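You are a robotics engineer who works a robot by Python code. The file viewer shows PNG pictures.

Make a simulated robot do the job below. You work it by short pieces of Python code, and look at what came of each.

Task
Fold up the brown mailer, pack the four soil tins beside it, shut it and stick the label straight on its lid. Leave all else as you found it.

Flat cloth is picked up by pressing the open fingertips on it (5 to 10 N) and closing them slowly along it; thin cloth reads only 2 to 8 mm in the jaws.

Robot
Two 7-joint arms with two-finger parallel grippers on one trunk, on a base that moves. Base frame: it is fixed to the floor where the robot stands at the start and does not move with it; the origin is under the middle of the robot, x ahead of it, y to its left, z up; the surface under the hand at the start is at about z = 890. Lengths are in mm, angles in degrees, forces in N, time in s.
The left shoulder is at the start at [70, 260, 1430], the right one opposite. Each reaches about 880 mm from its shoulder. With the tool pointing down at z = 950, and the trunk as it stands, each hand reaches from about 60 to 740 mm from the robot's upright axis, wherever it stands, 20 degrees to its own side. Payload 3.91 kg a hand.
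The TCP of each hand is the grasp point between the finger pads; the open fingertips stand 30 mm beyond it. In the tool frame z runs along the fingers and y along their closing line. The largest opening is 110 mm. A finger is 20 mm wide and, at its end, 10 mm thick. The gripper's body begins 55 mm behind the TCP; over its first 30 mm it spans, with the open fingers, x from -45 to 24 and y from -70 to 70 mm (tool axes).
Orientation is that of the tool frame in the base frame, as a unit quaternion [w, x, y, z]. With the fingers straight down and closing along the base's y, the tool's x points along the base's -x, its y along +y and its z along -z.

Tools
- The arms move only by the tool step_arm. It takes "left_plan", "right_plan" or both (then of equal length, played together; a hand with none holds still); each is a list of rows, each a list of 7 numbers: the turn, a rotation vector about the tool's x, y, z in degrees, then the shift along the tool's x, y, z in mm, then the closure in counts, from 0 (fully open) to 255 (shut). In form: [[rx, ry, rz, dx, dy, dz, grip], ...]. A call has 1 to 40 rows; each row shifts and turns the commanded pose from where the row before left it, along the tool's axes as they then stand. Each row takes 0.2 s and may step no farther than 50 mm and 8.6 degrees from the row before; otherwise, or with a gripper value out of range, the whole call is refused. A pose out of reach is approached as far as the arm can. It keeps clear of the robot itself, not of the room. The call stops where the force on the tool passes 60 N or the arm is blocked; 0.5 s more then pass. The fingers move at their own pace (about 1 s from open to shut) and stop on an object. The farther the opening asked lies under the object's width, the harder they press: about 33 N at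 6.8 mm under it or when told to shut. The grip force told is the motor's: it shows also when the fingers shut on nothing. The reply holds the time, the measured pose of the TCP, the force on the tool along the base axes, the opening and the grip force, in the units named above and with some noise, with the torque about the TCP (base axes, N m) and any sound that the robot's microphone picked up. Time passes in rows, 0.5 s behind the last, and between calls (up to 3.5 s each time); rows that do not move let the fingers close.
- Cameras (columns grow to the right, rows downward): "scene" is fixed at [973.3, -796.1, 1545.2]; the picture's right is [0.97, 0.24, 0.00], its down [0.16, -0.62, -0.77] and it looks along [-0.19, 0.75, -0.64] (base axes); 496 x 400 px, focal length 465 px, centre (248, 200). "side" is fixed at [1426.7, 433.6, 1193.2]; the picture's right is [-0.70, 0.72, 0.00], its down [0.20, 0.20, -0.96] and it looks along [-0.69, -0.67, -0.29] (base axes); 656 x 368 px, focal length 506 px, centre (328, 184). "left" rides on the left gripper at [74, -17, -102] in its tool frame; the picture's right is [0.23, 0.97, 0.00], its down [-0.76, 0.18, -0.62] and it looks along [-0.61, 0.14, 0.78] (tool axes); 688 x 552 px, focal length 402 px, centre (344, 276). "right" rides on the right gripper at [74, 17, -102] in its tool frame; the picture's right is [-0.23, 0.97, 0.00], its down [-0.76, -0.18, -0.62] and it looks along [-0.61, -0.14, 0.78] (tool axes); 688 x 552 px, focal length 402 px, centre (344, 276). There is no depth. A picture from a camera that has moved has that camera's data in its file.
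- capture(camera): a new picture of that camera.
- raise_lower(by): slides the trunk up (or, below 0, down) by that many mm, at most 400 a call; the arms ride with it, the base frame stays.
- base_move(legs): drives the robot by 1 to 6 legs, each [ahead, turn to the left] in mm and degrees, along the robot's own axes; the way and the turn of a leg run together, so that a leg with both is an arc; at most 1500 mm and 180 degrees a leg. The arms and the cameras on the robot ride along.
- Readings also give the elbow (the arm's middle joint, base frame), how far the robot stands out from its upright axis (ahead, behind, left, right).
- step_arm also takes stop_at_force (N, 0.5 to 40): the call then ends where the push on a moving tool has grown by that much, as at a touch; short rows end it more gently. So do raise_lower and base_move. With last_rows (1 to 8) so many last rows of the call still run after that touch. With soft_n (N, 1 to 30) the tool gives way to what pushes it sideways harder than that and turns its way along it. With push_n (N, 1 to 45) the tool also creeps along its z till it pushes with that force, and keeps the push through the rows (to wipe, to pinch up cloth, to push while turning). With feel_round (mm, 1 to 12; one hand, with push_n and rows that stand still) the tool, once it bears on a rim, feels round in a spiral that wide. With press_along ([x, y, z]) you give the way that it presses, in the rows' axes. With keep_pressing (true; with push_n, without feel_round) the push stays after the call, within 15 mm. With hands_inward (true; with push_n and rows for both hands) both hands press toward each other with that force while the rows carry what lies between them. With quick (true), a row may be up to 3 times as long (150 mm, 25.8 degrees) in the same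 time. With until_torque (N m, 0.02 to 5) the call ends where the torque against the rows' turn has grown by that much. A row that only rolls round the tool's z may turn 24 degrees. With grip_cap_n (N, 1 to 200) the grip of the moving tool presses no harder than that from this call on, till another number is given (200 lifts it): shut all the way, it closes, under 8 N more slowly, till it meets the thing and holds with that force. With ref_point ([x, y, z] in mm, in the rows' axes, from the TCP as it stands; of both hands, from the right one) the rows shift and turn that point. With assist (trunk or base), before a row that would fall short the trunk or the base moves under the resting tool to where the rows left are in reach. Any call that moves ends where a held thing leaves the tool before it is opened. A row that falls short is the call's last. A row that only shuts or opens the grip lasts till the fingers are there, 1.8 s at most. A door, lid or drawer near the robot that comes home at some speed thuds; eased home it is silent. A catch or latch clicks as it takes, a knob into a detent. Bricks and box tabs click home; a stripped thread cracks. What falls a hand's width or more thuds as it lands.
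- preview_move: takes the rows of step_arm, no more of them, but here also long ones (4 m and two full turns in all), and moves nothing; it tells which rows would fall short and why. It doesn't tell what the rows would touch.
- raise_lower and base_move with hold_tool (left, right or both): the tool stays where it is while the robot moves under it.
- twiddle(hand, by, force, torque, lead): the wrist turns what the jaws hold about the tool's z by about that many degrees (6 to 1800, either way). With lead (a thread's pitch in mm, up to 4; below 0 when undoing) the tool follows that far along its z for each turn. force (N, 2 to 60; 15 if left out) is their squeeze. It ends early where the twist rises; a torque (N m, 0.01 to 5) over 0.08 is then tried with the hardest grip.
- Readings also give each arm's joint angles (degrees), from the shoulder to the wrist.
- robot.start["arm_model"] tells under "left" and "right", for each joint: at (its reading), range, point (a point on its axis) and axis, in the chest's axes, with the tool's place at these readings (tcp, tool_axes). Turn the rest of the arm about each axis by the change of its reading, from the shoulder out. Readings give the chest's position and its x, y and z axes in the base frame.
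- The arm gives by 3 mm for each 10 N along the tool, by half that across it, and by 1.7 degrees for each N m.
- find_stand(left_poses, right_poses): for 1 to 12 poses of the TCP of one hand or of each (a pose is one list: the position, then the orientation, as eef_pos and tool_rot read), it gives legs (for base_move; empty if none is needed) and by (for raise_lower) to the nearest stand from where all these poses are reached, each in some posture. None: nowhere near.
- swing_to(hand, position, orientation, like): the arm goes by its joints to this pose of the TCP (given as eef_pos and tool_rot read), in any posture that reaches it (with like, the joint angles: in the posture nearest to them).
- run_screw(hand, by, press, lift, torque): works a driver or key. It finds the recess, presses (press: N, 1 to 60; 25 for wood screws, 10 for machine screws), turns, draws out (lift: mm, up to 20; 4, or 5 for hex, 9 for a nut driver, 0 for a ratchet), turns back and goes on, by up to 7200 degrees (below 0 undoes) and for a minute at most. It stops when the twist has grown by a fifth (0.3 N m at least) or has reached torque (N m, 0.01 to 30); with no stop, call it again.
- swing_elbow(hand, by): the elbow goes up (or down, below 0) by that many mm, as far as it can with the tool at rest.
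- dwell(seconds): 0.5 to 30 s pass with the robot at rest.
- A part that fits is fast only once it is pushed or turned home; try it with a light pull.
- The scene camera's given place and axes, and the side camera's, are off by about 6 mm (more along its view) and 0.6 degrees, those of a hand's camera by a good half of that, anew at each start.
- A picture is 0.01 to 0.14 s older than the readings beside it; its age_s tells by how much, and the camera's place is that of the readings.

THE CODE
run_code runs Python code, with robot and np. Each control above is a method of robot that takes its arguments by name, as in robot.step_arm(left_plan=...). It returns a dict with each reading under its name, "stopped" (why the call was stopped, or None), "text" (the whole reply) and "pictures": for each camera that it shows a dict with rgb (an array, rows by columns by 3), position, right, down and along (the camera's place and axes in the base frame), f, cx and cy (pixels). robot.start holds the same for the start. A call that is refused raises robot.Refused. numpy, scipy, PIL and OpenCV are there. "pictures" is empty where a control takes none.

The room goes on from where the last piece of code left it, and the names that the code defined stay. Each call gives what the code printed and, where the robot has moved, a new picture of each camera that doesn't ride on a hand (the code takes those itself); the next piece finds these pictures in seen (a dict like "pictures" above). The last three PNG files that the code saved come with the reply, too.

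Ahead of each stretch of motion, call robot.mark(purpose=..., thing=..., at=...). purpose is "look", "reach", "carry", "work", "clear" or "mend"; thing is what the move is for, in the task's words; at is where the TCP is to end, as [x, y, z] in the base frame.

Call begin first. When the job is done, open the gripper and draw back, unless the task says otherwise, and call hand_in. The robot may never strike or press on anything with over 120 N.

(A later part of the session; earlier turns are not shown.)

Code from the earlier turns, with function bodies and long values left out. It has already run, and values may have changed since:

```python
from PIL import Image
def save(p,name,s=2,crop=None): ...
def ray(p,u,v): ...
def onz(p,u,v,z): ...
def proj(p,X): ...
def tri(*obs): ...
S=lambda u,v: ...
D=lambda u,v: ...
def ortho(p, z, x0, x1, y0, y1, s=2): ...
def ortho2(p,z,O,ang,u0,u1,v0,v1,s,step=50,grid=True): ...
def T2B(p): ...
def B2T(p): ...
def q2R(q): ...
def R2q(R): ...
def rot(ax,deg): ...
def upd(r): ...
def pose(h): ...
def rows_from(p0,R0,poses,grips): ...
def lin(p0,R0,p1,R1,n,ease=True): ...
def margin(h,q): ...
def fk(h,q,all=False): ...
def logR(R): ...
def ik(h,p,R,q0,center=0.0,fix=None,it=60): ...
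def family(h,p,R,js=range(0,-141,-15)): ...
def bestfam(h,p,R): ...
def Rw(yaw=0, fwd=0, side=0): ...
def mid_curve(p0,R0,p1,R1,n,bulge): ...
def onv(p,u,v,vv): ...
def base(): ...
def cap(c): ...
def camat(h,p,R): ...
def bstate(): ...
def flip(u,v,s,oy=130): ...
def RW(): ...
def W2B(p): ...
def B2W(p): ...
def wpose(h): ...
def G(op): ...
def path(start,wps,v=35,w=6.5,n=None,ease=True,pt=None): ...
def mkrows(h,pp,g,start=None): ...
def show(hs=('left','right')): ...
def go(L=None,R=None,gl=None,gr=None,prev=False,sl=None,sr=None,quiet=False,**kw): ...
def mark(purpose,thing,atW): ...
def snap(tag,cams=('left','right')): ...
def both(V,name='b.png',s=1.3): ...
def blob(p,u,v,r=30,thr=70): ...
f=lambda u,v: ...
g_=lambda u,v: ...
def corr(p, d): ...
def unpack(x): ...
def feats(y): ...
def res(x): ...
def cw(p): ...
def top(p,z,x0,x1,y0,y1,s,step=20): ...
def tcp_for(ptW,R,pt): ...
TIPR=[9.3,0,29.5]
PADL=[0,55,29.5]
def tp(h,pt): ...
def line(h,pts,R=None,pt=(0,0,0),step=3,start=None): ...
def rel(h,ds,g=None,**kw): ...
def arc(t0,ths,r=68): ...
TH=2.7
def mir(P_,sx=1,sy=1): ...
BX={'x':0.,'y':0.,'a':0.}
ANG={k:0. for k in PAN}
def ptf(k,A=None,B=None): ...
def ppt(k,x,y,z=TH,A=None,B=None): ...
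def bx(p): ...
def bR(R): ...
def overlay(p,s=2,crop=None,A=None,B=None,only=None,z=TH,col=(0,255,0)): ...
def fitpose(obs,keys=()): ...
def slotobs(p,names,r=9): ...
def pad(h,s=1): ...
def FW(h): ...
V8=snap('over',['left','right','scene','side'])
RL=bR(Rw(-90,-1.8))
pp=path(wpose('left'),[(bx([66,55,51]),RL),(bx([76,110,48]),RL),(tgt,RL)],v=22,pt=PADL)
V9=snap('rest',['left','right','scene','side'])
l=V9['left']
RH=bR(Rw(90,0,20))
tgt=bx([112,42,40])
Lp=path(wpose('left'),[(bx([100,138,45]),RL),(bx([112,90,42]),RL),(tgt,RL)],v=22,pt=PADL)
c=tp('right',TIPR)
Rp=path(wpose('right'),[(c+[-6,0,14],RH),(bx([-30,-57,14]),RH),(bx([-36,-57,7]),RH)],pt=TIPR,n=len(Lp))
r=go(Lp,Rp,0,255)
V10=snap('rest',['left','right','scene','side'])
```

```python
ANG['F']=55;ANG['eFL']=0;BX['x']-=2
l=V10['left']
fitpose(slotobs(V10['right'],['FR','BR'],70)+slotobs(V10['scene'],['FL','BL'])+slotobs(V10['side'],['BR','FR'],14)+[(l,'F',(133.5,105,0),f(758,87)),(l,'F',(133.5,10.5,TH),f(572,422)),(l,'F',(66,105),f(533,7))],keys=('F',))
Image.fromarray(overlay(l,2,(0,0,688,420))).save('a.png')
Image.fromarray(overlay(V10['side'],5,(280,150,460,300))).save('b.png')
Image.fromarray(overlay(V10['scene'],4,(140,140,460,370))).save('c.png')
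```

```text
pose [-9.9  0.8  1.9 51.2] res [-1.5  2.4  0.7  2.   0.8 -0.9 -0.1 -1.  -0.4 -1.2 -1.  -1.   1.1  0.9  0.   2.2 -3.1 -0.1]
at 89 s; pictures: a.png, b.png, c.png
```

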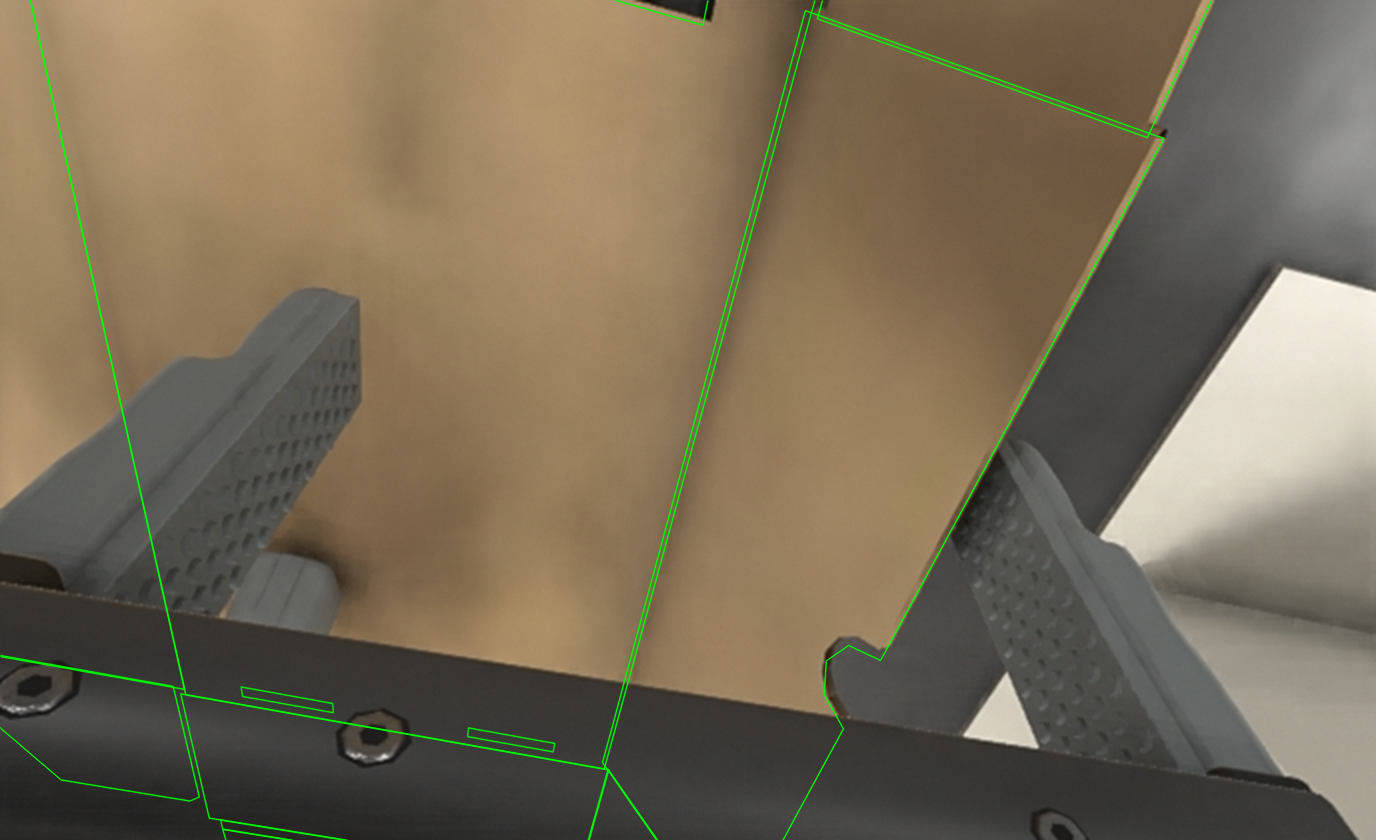

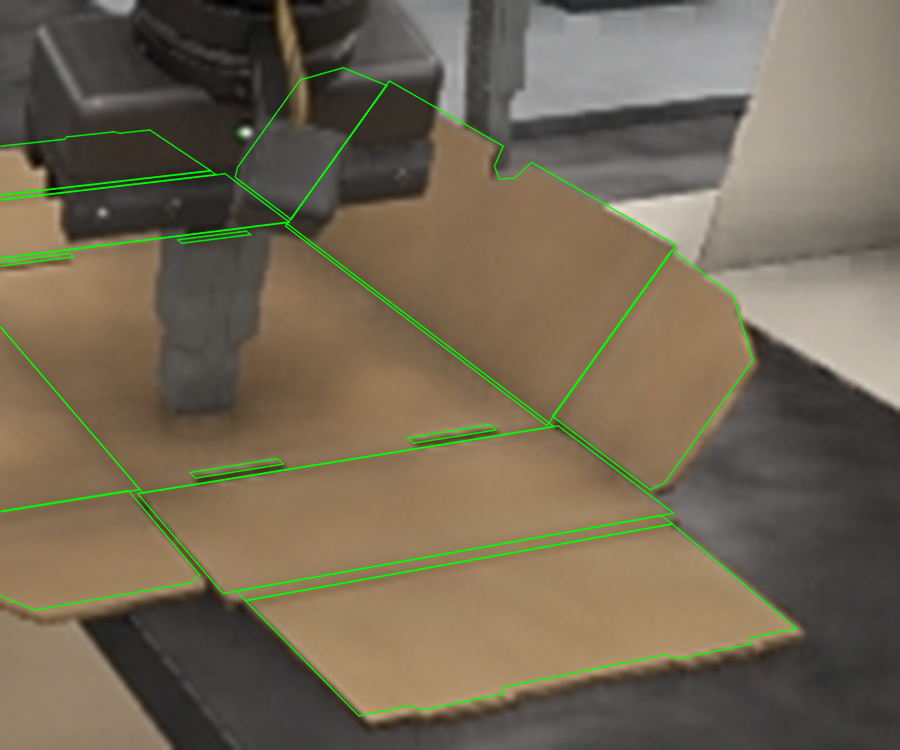

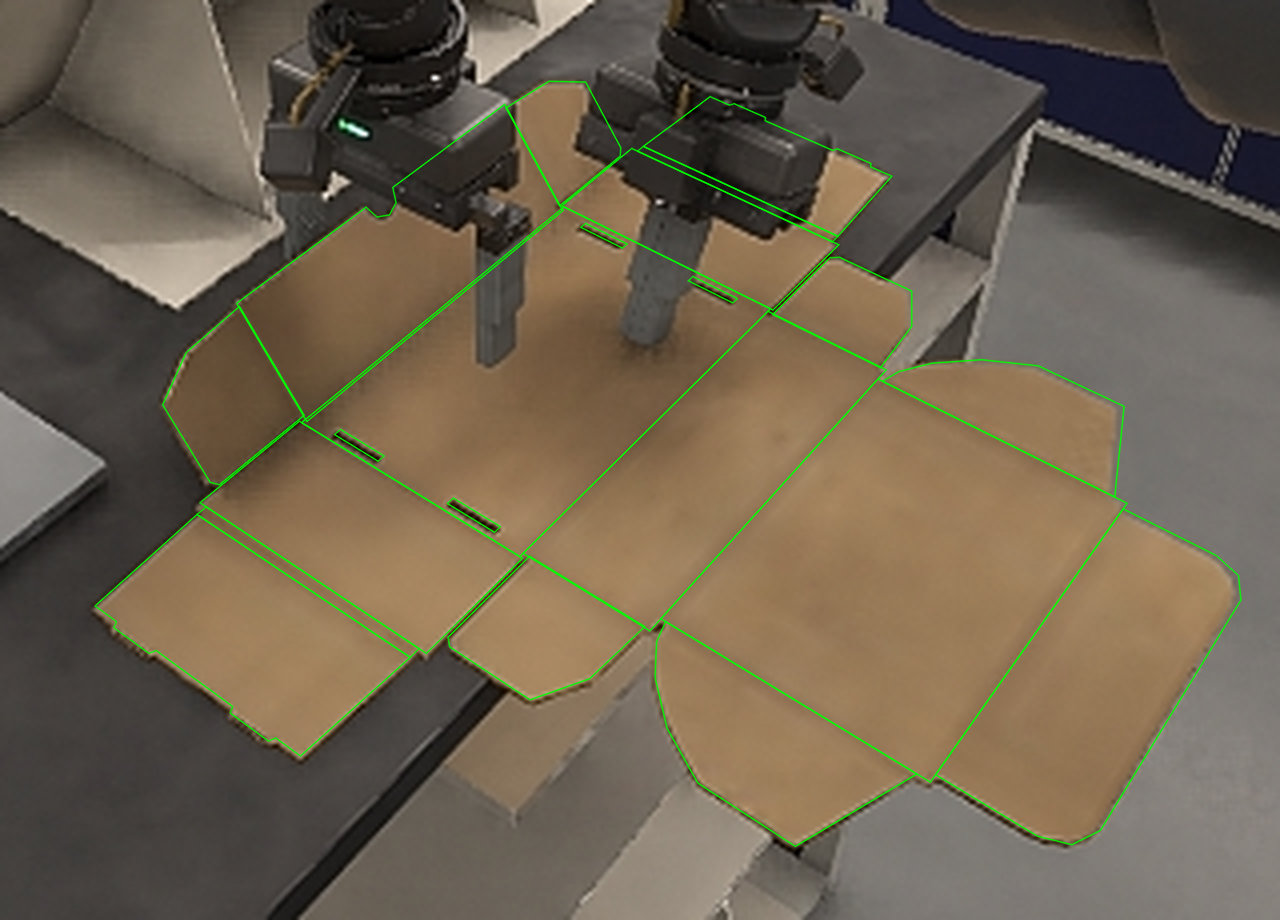

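```python
def wallpt(phi,r,y,sx=1):
    a=np.radians(phi);return bx([sx*(66+r*np.cos(a)+1.35*np.sin(a)),y,1.35+r*np.sin(a)-1.35*np.cos(a)])
RL=bR(Rw(-90,-1.8))
wp=[(bx([96,42,47]),RL),(bx([82,42,52]),RL)]+[(wallpt(a,52,42),RL) for a in (90,105,120,135,147,158)]
mark('work','far wall of the mailer',tcp_for(wp[-1][0],RL,PADL))
r=go(path(wpose('left'),wp,v=11,pt=PADL),gl=0);print(pad('left'),wp[-1][0])
r=upd(robot.dwell(seconds=1.0));print(np.array(r['left_mean force'])@RW(),np.array(r['right_mean force'])@RW())
V11=snap('over',['left','right','scene','side']);both(V11)
Image.fromarray(overlay(V11['side'],5,(280,150,460,300),A=dict(ANG,F=158))).save('a.png')
```

```text
rows 13 t 92.4 stopped: None {"left joints allow a turn about the tool's z of": [270.0, -100.0]}
left tcp [-41.8  42.7  62.4] tip [-41.5  42.6  32.4] z [0.01, -0.0, -1.0] x [-0.03, 1.0, -0.0] F [ 4.4 -0.1 16. ] op 109.9 1.3 q [72, 5, -108, 86, -69, -17, 81]
right tcp [-35.5 -57.3  32.4] tip [-35.7 -47.3   4.1] z [-0.0, 0.34, -0.94] x [0.04, -0.94, -0.34] F [ 6.1 -2.5 18.6] op 0.1 26.0 q [64, 19, -102, 89, -49, -16, 60]
[13.4 44.4 33.4] [ 7.1 43.4 22.1]
[ 3.6 -0.8 13.1] [ 6.1 -2.6 18.1]
at 94 s; pictures: scene, side, b.png, a.png
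```

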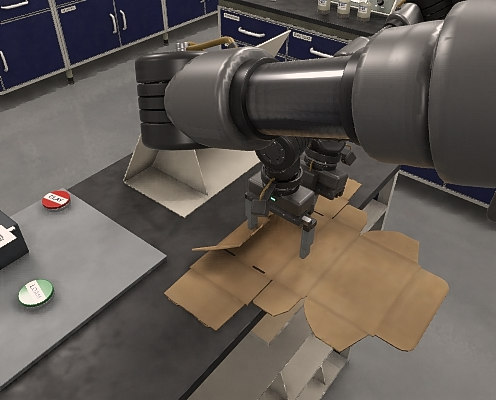

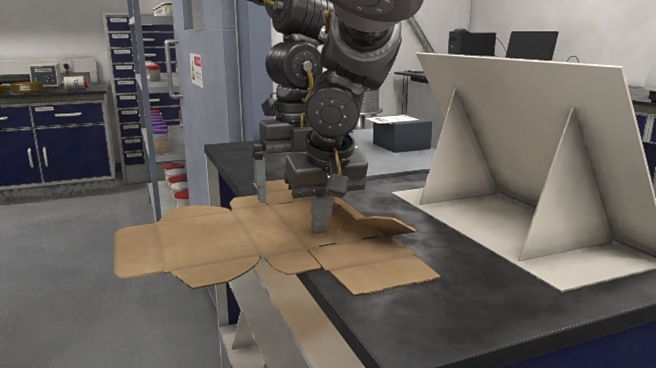

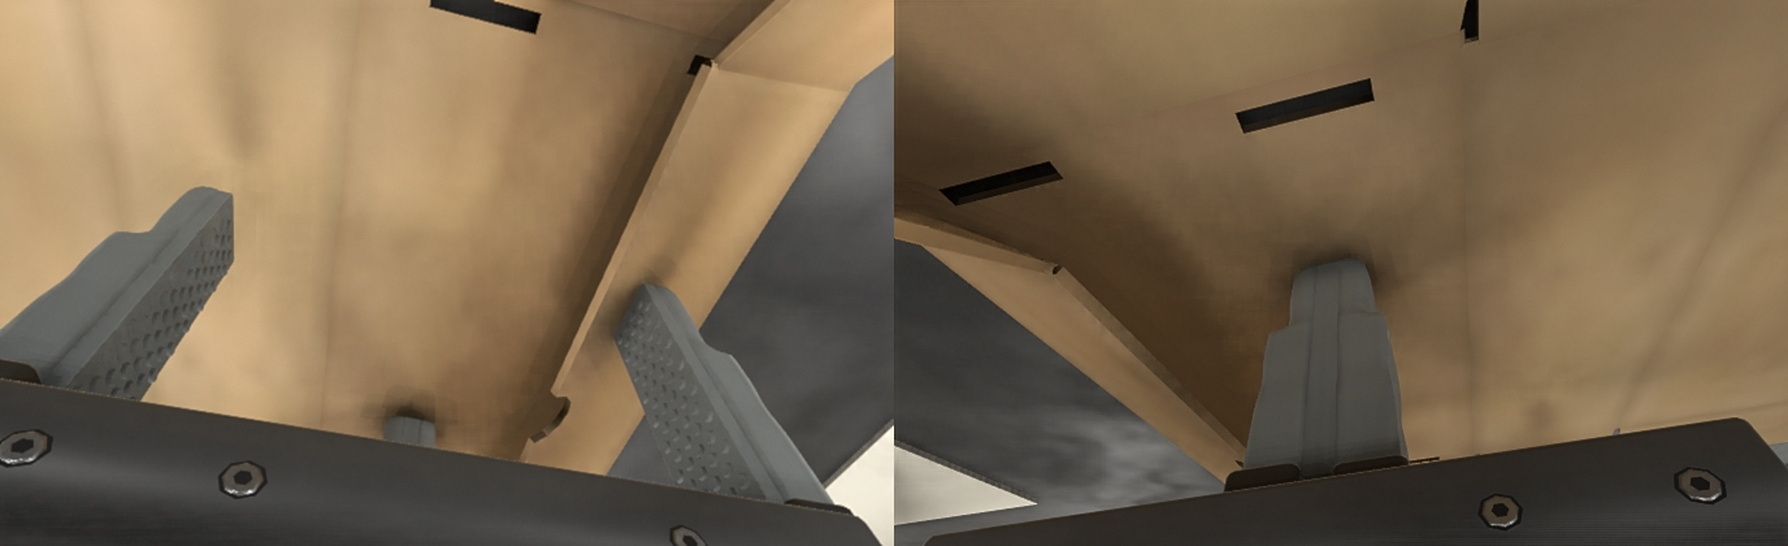

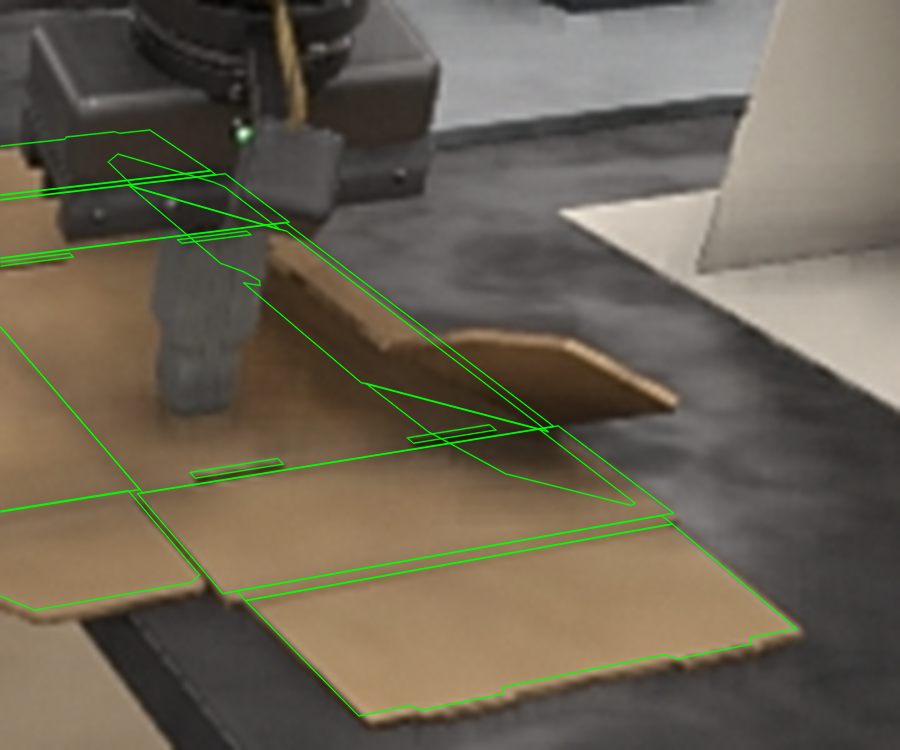

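```python
ANG['F']=143;ANG['eFL']=-25;ANG['eFR']=-25
CMD={}
st=(tcp_for(wp[-1][0],RL,PADL),RL)
wp2=[(wallpt(140,54,43),RL),(wallpt(115,54,52),RL),(bx([75,80,52]),RL),(bx([104,140,46]),RL)]
mark('reach','left ear of the far wall',tcp_for(wp2[-1][0],RL,PADL))
r=go(path(st,wp2,v=20,pt=PADL),gl=0,sl=st);print(pad('left'),wp2[-1][0])
V12=snap('rest',['left','right','scene','side']);both(V12)
Image.fromarray(overlay(V12['side'],5,(280,150,460,300),A=dict(ANG,F=75,eFR=0,eFL=0))).save('a.png')
```

```text
rows 10 t 96.3 stopped: None {"left joints allow a turn about the tool's z of": [250.0, -120.0]}
left tcp [ 37.4 144.   75.2] tip [ 36.4 143.9  45.2] z [-0.03, -0.0, -1.0] x [-0.03, 1.0, -0.0] F [-0.1 -0.  -0.2] op 109.6 0.0 q [76, 15, -108, 75, -67, -6, 61]
right tcp [-35.6 -57.3  32.4] tip [-35.8 -47.2   4.1] z [-0.01, 0.34, -0.94] x [0.04, -0.94, -0.34] F [ 4.9 -3.3 17.8] op 0.1 26.0 q [64, 19, -102, 89, -49, -16, 60]
[ 91.2 145.6  44. ] [ 89.5 144.2  46. ]
at 96 s; pictures: scene, side, b.png, a.png
```

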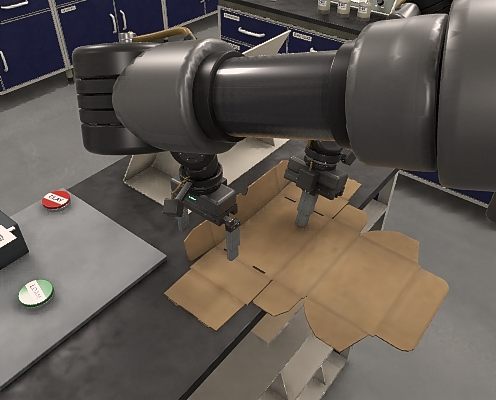

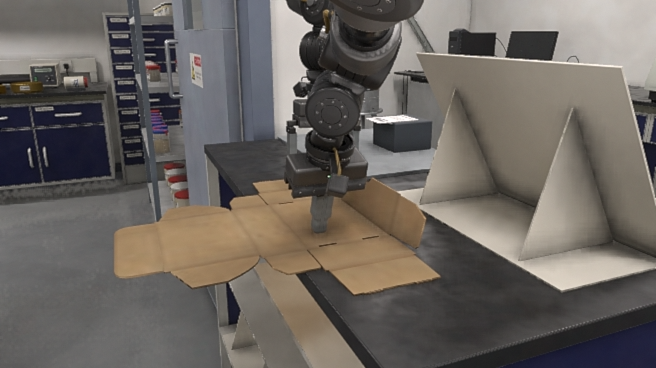

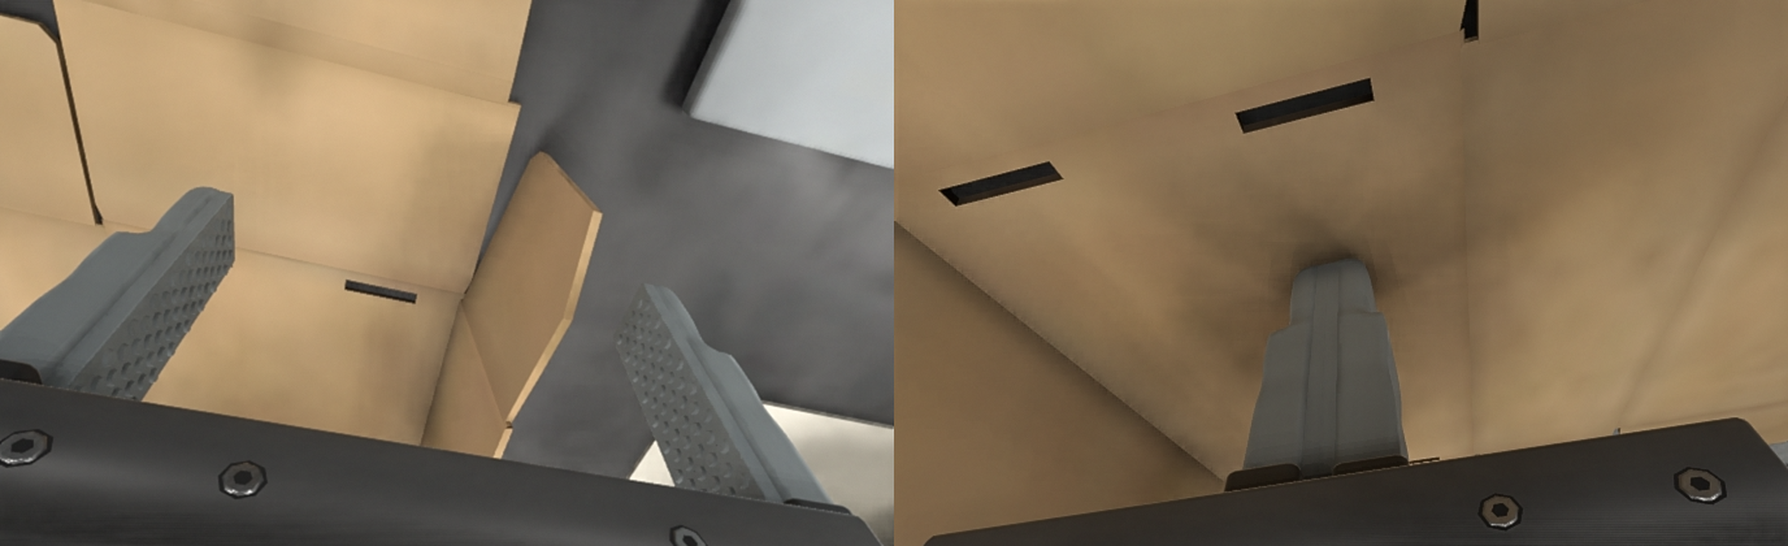

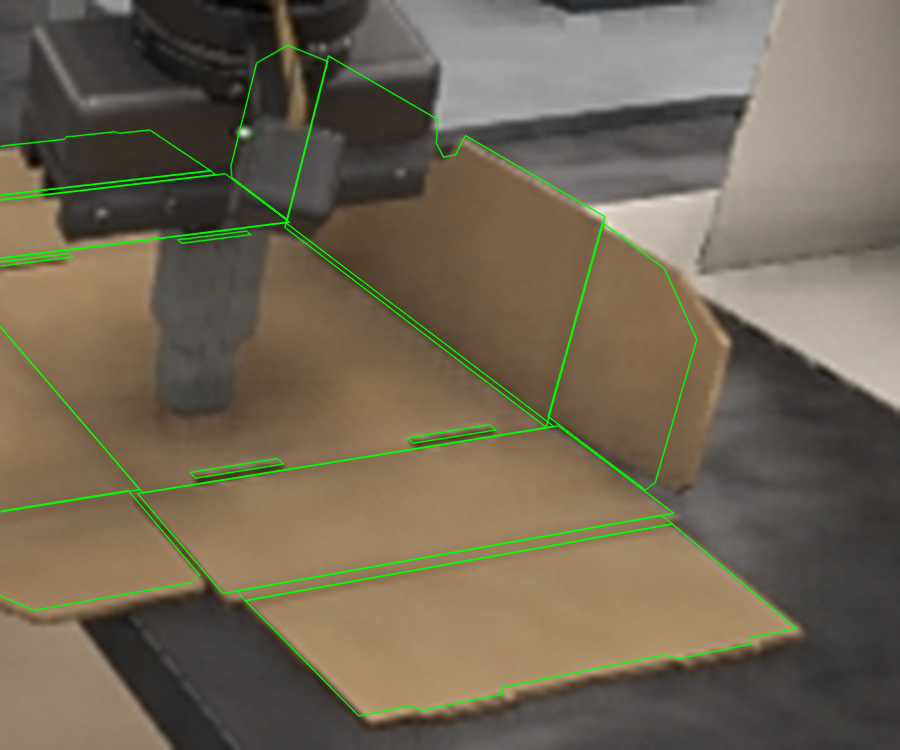

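```python
l=V11['left'];rr=V11['right']
ANG.update(F=143,eFL=-25,eFR=-25)
fitpose(slotobs(V11['scene'],['BL'])+slotobs(V11['side'],['BR'],14)+slotobs(rr,['BR'],70)+[(l,'F',(133.5,105,0),f(713,64)),(l,'F',(133.5,10.5,0),f(560,393)),(rr,'F',(133.5,-105,0),g_(1056,273)),(V11['side'],'eFR',(73,-166.5,TH),(280+677/5,150+409/5)),(V11['side'],'eFR',(116,-166.5,TH),(280+566/5,150+347/5))],keys=('F','eFR'))
Image.fromarray(overlay(l,2,(200,0,688,420),z=0,only=['F','eFL','bot'])).save('a.png')
l=V12['left'];ANG.update(F=76,eFL=-7,eFR=-7)
fitpose(slotobs(l,['FL'],40)+slotobs(V12['scene'],['FL','BL'])+slotobs(V12['side'],['BR'],14)+[(l,'F',(133.5,105,0),f(513,428)),(l,'eFL',(129,142,0),f(573,321)),(l,'eFL',(116,166.5,0),f(602,213)),(l,'eFL',(73,166.5,0),f(548,154)),(l,'oL',(67.5,175.5),f(520,104)),(l,'oL',(-67.5,175.5),f(56,-2))][:-1],keys=('F','eFL'))
Image.fromarray(overlay(l,2,(0,0,688,420))).save('b.png')
save(V11['side'],'c.png',10,crop=(330,190,440,260))
```

```text
pose [ -8.1   0.3   1.8 150.5 -27.8] res [-1.1 -2.1  0.8 -1.3 -0.5  3.1 -0.8  0.9 -3.   2.  -0.6  1.7 -0.6 -1.1 -1.4  0.7]
pose [-9.4  3.2  2.6 78.  -9.5] res [ 0.3  0.6  4.6  2.9 -1.3 -0.6  0.5 -2.  -0.   0.7 -0.3 -0.3  0.4 -0.6  0.4 -0.7  0.9  0.7]
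at 96 s; pictures: a.png, b.png, c.png
```

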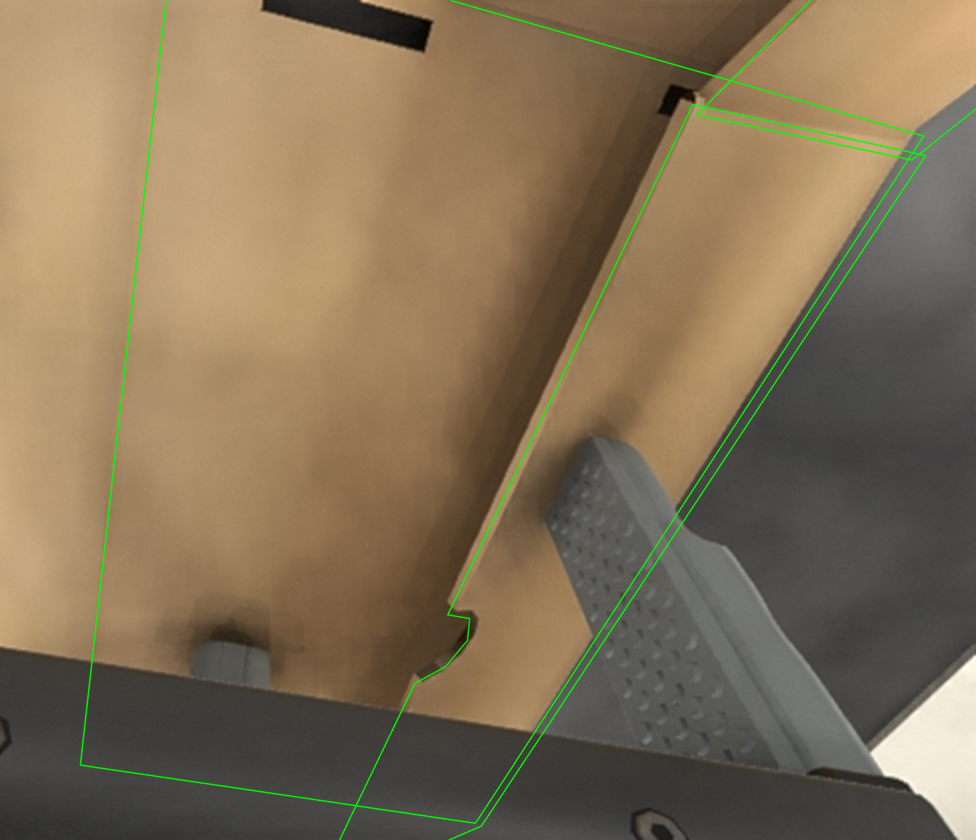

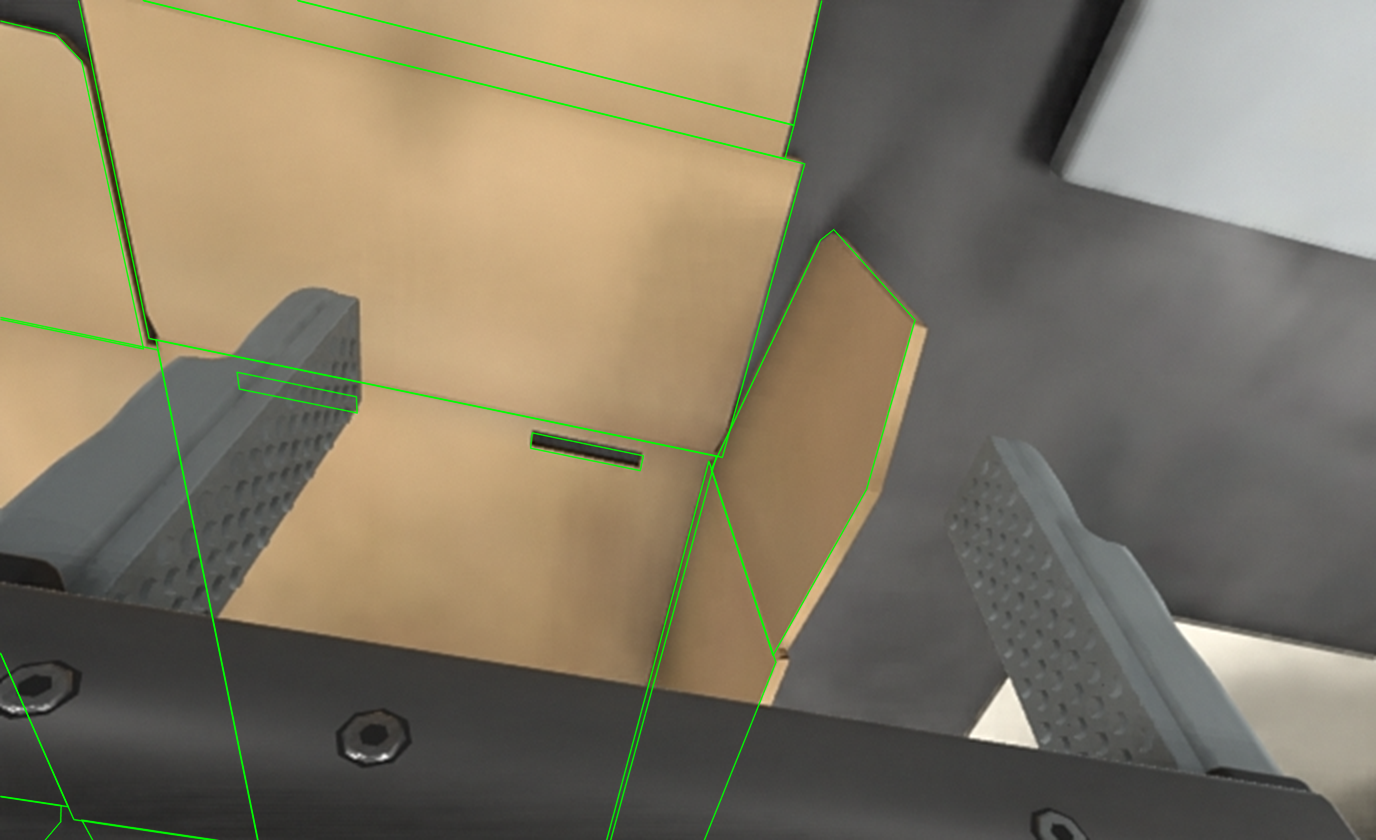

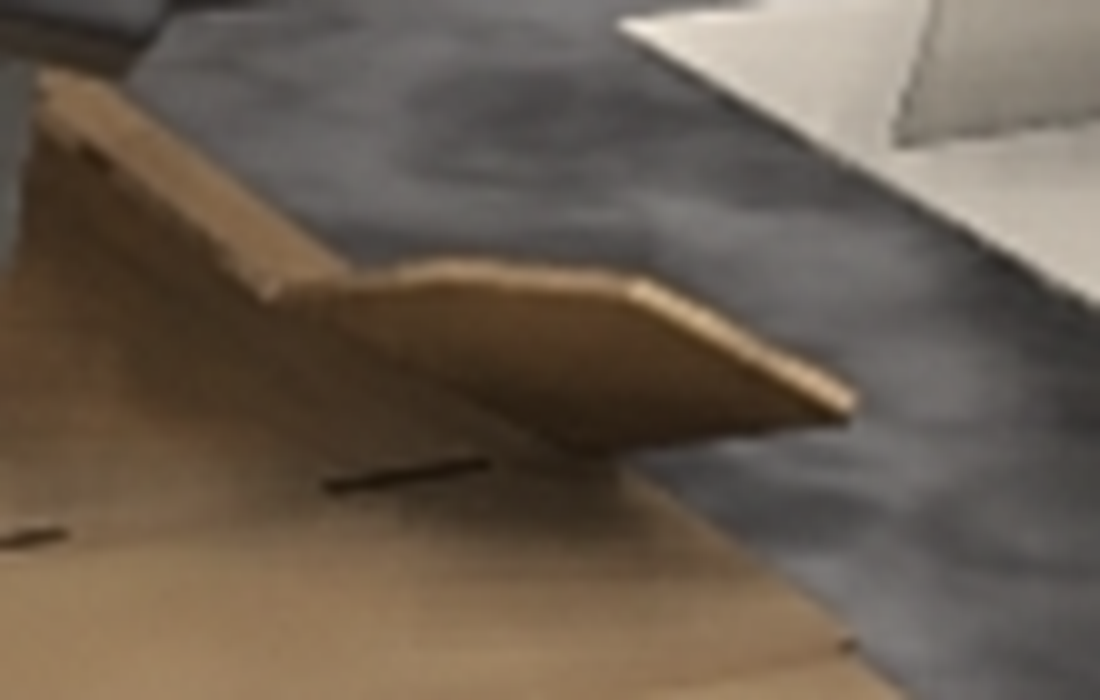

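```python
def ear_plan(h,sx,sy,R,x_start,ztip=42,op=66):
    """sx=+1 far wall, sy=+1 left. returns TCP waypoints (W) and openings"""
    Hc=np.array([66,104.5]);pts=[((x_start,149),0),((82,149),0),((62,147),10)]
    for a,o in ((25,30),(45,55),(67,op),(90,op)): pts.append((Hc+47*np.array([-np.sin(np.radians(a)),np.cos(np.radians(a))]),o))
    pts+=[((20,86),op),((22,69),op-12)]
    wp=[];ops=[]
    for c,o in pts:
        tip=bx([sx*(c[0]+5+o/2),sy*c[1],ztip]);wp.append((tip-R@[0,0,29.5],R));ops.append(o)
    return wp,ops
def timed(start,wp,ops,op0,v=14,w=6.5):
    pp=path(start,wp,v=v,w=w)
    # opening by nearest progress along the waypoints
    P_=np.array([start[0]]+[a[0] for a in wp]);d=np.r_[0,np.cumsum(np.linalg.norm(np.diff(P_,axis=0),axis=1))]
    Q=np.array([start[0]]+[a[0] for a in pp]);s=np.cumsum(np.linalg.norm(np.diff(Q,axis=0),axis=1));s*=d[-1]/s[-1]
    return pp,[G(o) for o in np.interp(s,d,[op0]+list(ops))]
RL=bR(Rw(-90,3))
wp,ops=ear_plan('left',1,1,RL,100)
st=wpose('left')
pre=[(st[0]+[6,14,18],RL),(st[0]+[28,18,32],RL),(wp[0][0]+[0,6,22],RL),wp[0]]
pp1,g1=timed(st,pre,[100,55,5,0],110,v=14)
pp2,g2=timed(wp[0],wp[1:],ops[1:],0,v=11)
print(len(pp1),len(pp2));print(np.array([a[0] for a in pp1]),np.round(g1))
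go(pp1+pp2,None,g1+g2,prev=True)
```

```text
9 13
[[ 38.3 150.   81.9]
 [ 41.3 156.1  89.6]
 [ 47.  159.4  97.6]
 [ 58.7 161.4 105.5]
 [ 71.2 162.2 106.1]
 [ 84.4 162.6  98.6]
 [ 87.3 162.3  89.9]
 [ 87.3 159.7  80.3]
 [ 87.3 156.7  71.5]] [  9.  19.  46. 101. 153. 220. 245. 250. 255.]
PREVIEW 22 every row is in reach
at 96 s; pictures: scene, side
```

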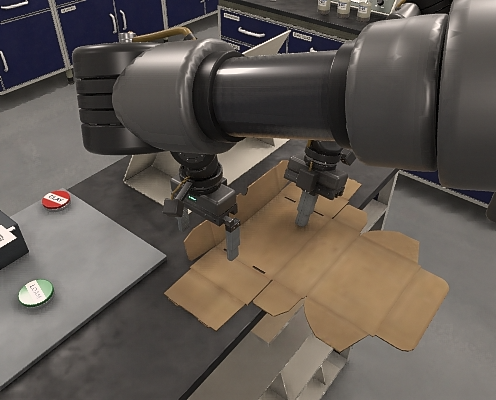

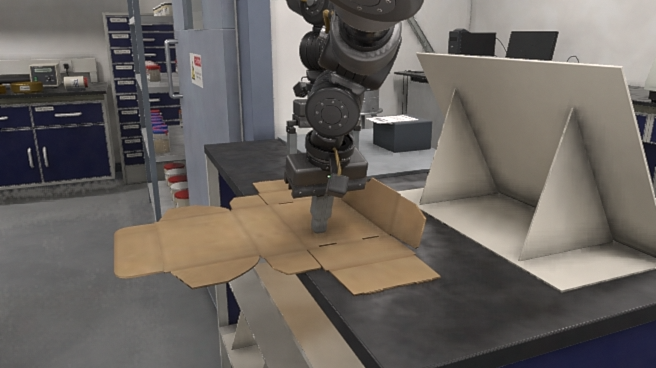

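```python
g1=g1[1:]+[255.]
mark('work','far-left ear of the mailer',wp[-1][0])
r=go(pp1+pp2,None,g1+g2);print(wp[-1][0])
V13=snap('ear',['left','scene','side']);save(V13['left'],'a.png',1.8,crop=(0,0,688,420));save(V13['scene'],'b.png',5,crop=(150,150,350,330))
```

```text
rows 22 t 100.5 stopped: stopped in row 20 (right hand): the force on the tool passed its limit at 104 N (the readings are from after the stop); the commanded pose is now the measured one {"left joints allow a turn about the tool's z of": [250.0, -110.0], 'stops so far': '1, the hardest at 104 N', 'stopped in row 20 (right hand)': 'the force on the tool passed its limit at 104 N (the readings are from after the stop); the commanded pose is now the measured one'}
left tcp [ 44.3 120.8  78.1] tip [ 45.7 122.3  48.2] z [0.05, 0.05, -1.0] x [-0.0, 1.0, 0.05] F [ 1.3  0.3 -1.1] op 64.4 0.1 q [77, 11, -109, 76, -67, -11, 65]
right tcp [-38.4 -66.5  35.8] tip [-39.2 -57.1   7.3] z [-0.02, 0.31, -0.95] x [0.04, -0.95, -0.31] F [ 0.6  0.1 -0.2] op 0.1 0.0 q [64, 19, -102, 90, -51, -16, 62]
[39.9 74.5 71.5]
at 101 s; hardest force stop 104 N; pictures: scene, side, a.png, b.png
```

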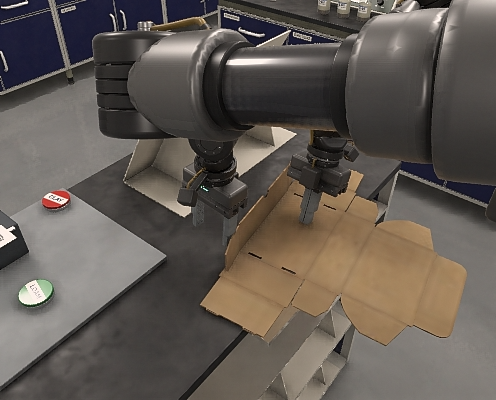

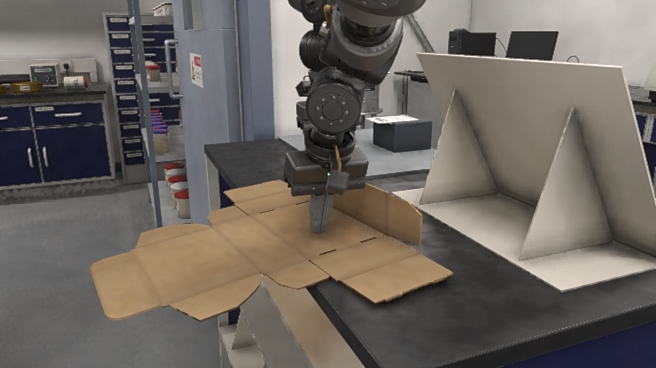

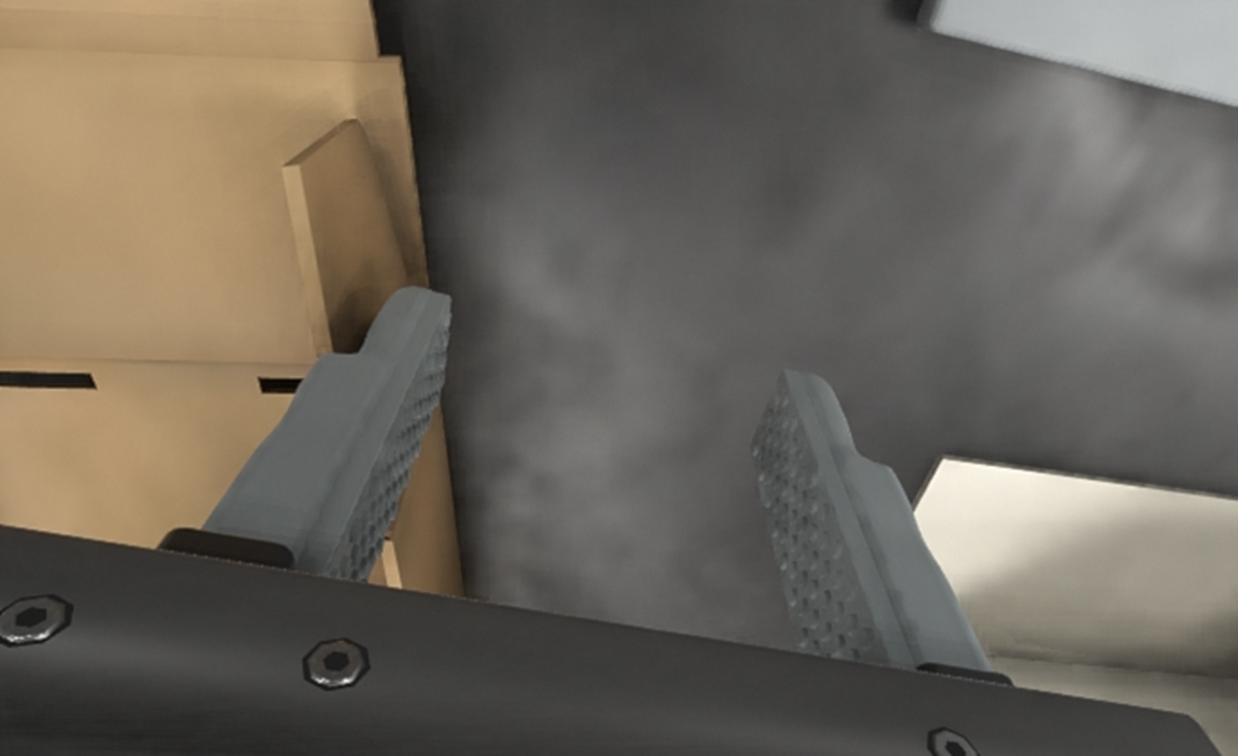

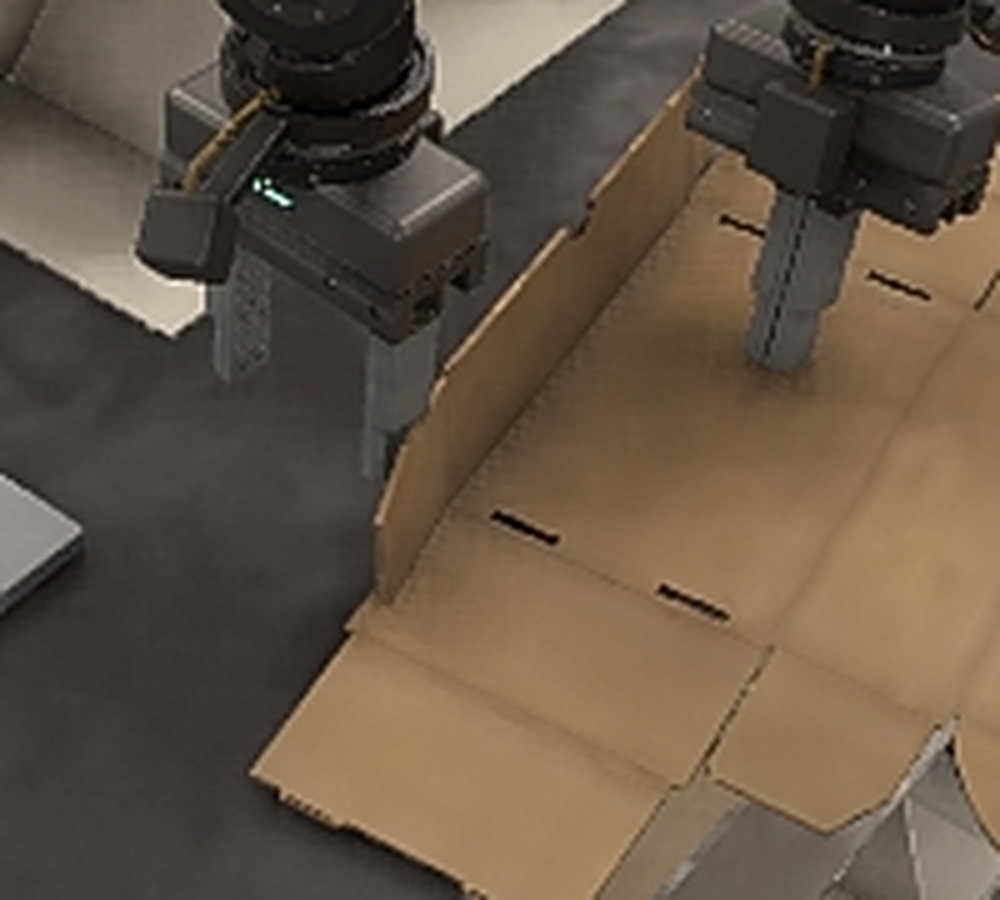

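```python
V13.update(snap('ear',['right']))
save(V13['right'],'a.png',1.8,crop=(0,0,688,420));save(V13['side'],'b.png',4,crop=(80,150,470,330));save(V13['scene'],'c.png',4,crop=(170,140,480,370))
print(r['text'])
```

```text
t: 100.5
left_eef_pos: [760.4, -205.6, 969.4]
left_tool_rot: [-0.034, -0.526, 0.85, 0.007]
left_ft_force: [-1.3, 0.3, -1.1]
left_wrist_torque: [0.04, 0.03, 0.01]
left_gripper_width: 64.4
left_gripper_force: 0.1
left_joint angles: [76.7, 10.6, -109.2, 75.9, -67.4, -11.4, 64.7]
left_elbow: [776.1, -410.4, 1334.5]
right_eef_pos: [918.4, -75.3, 927.1]
right_tool_rot: [0.091, 0.83, 0.535, -0.13]
right_ft_force: [-0.6, 0.2, -0.2]
right_wrist_torque: [-0.01, -0.02, -0.02]
right_gripper_width: 0.1
right_gripper_force: 0.0
right_joint angles: [64.4, 19.4, -102.4, 89.8, -51.2, -15.6, 61.8]
right_elbow: [1090.1, 170.4, 1268.1]
left joints allow a turn about the tool's z of: [250.0, -110.0]
trunk travel left (down, up): [-941.0, -1.0]
robot x, y, heading: [1302.8, -322.0, 155.1]
stands out: [597.0, 284.0, 379.0, 429.0]
chest position: [1298.5, -323.3, 1429.9]
chest axes: [[-0.9062, 0.4228, -0.0011], [-0.4228, -0.9062, -0.0003], [-0.0011, 0.0002, 1.0]]
stops so far: 1, the hardest at 104 N
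stopped in row 20 (right hand): the force on the tool passed its limit at 104 N (the readings are from after the stop); the commanded pose is now the measured one
at 101 s; pictures: a.png, b.png, c.png
```

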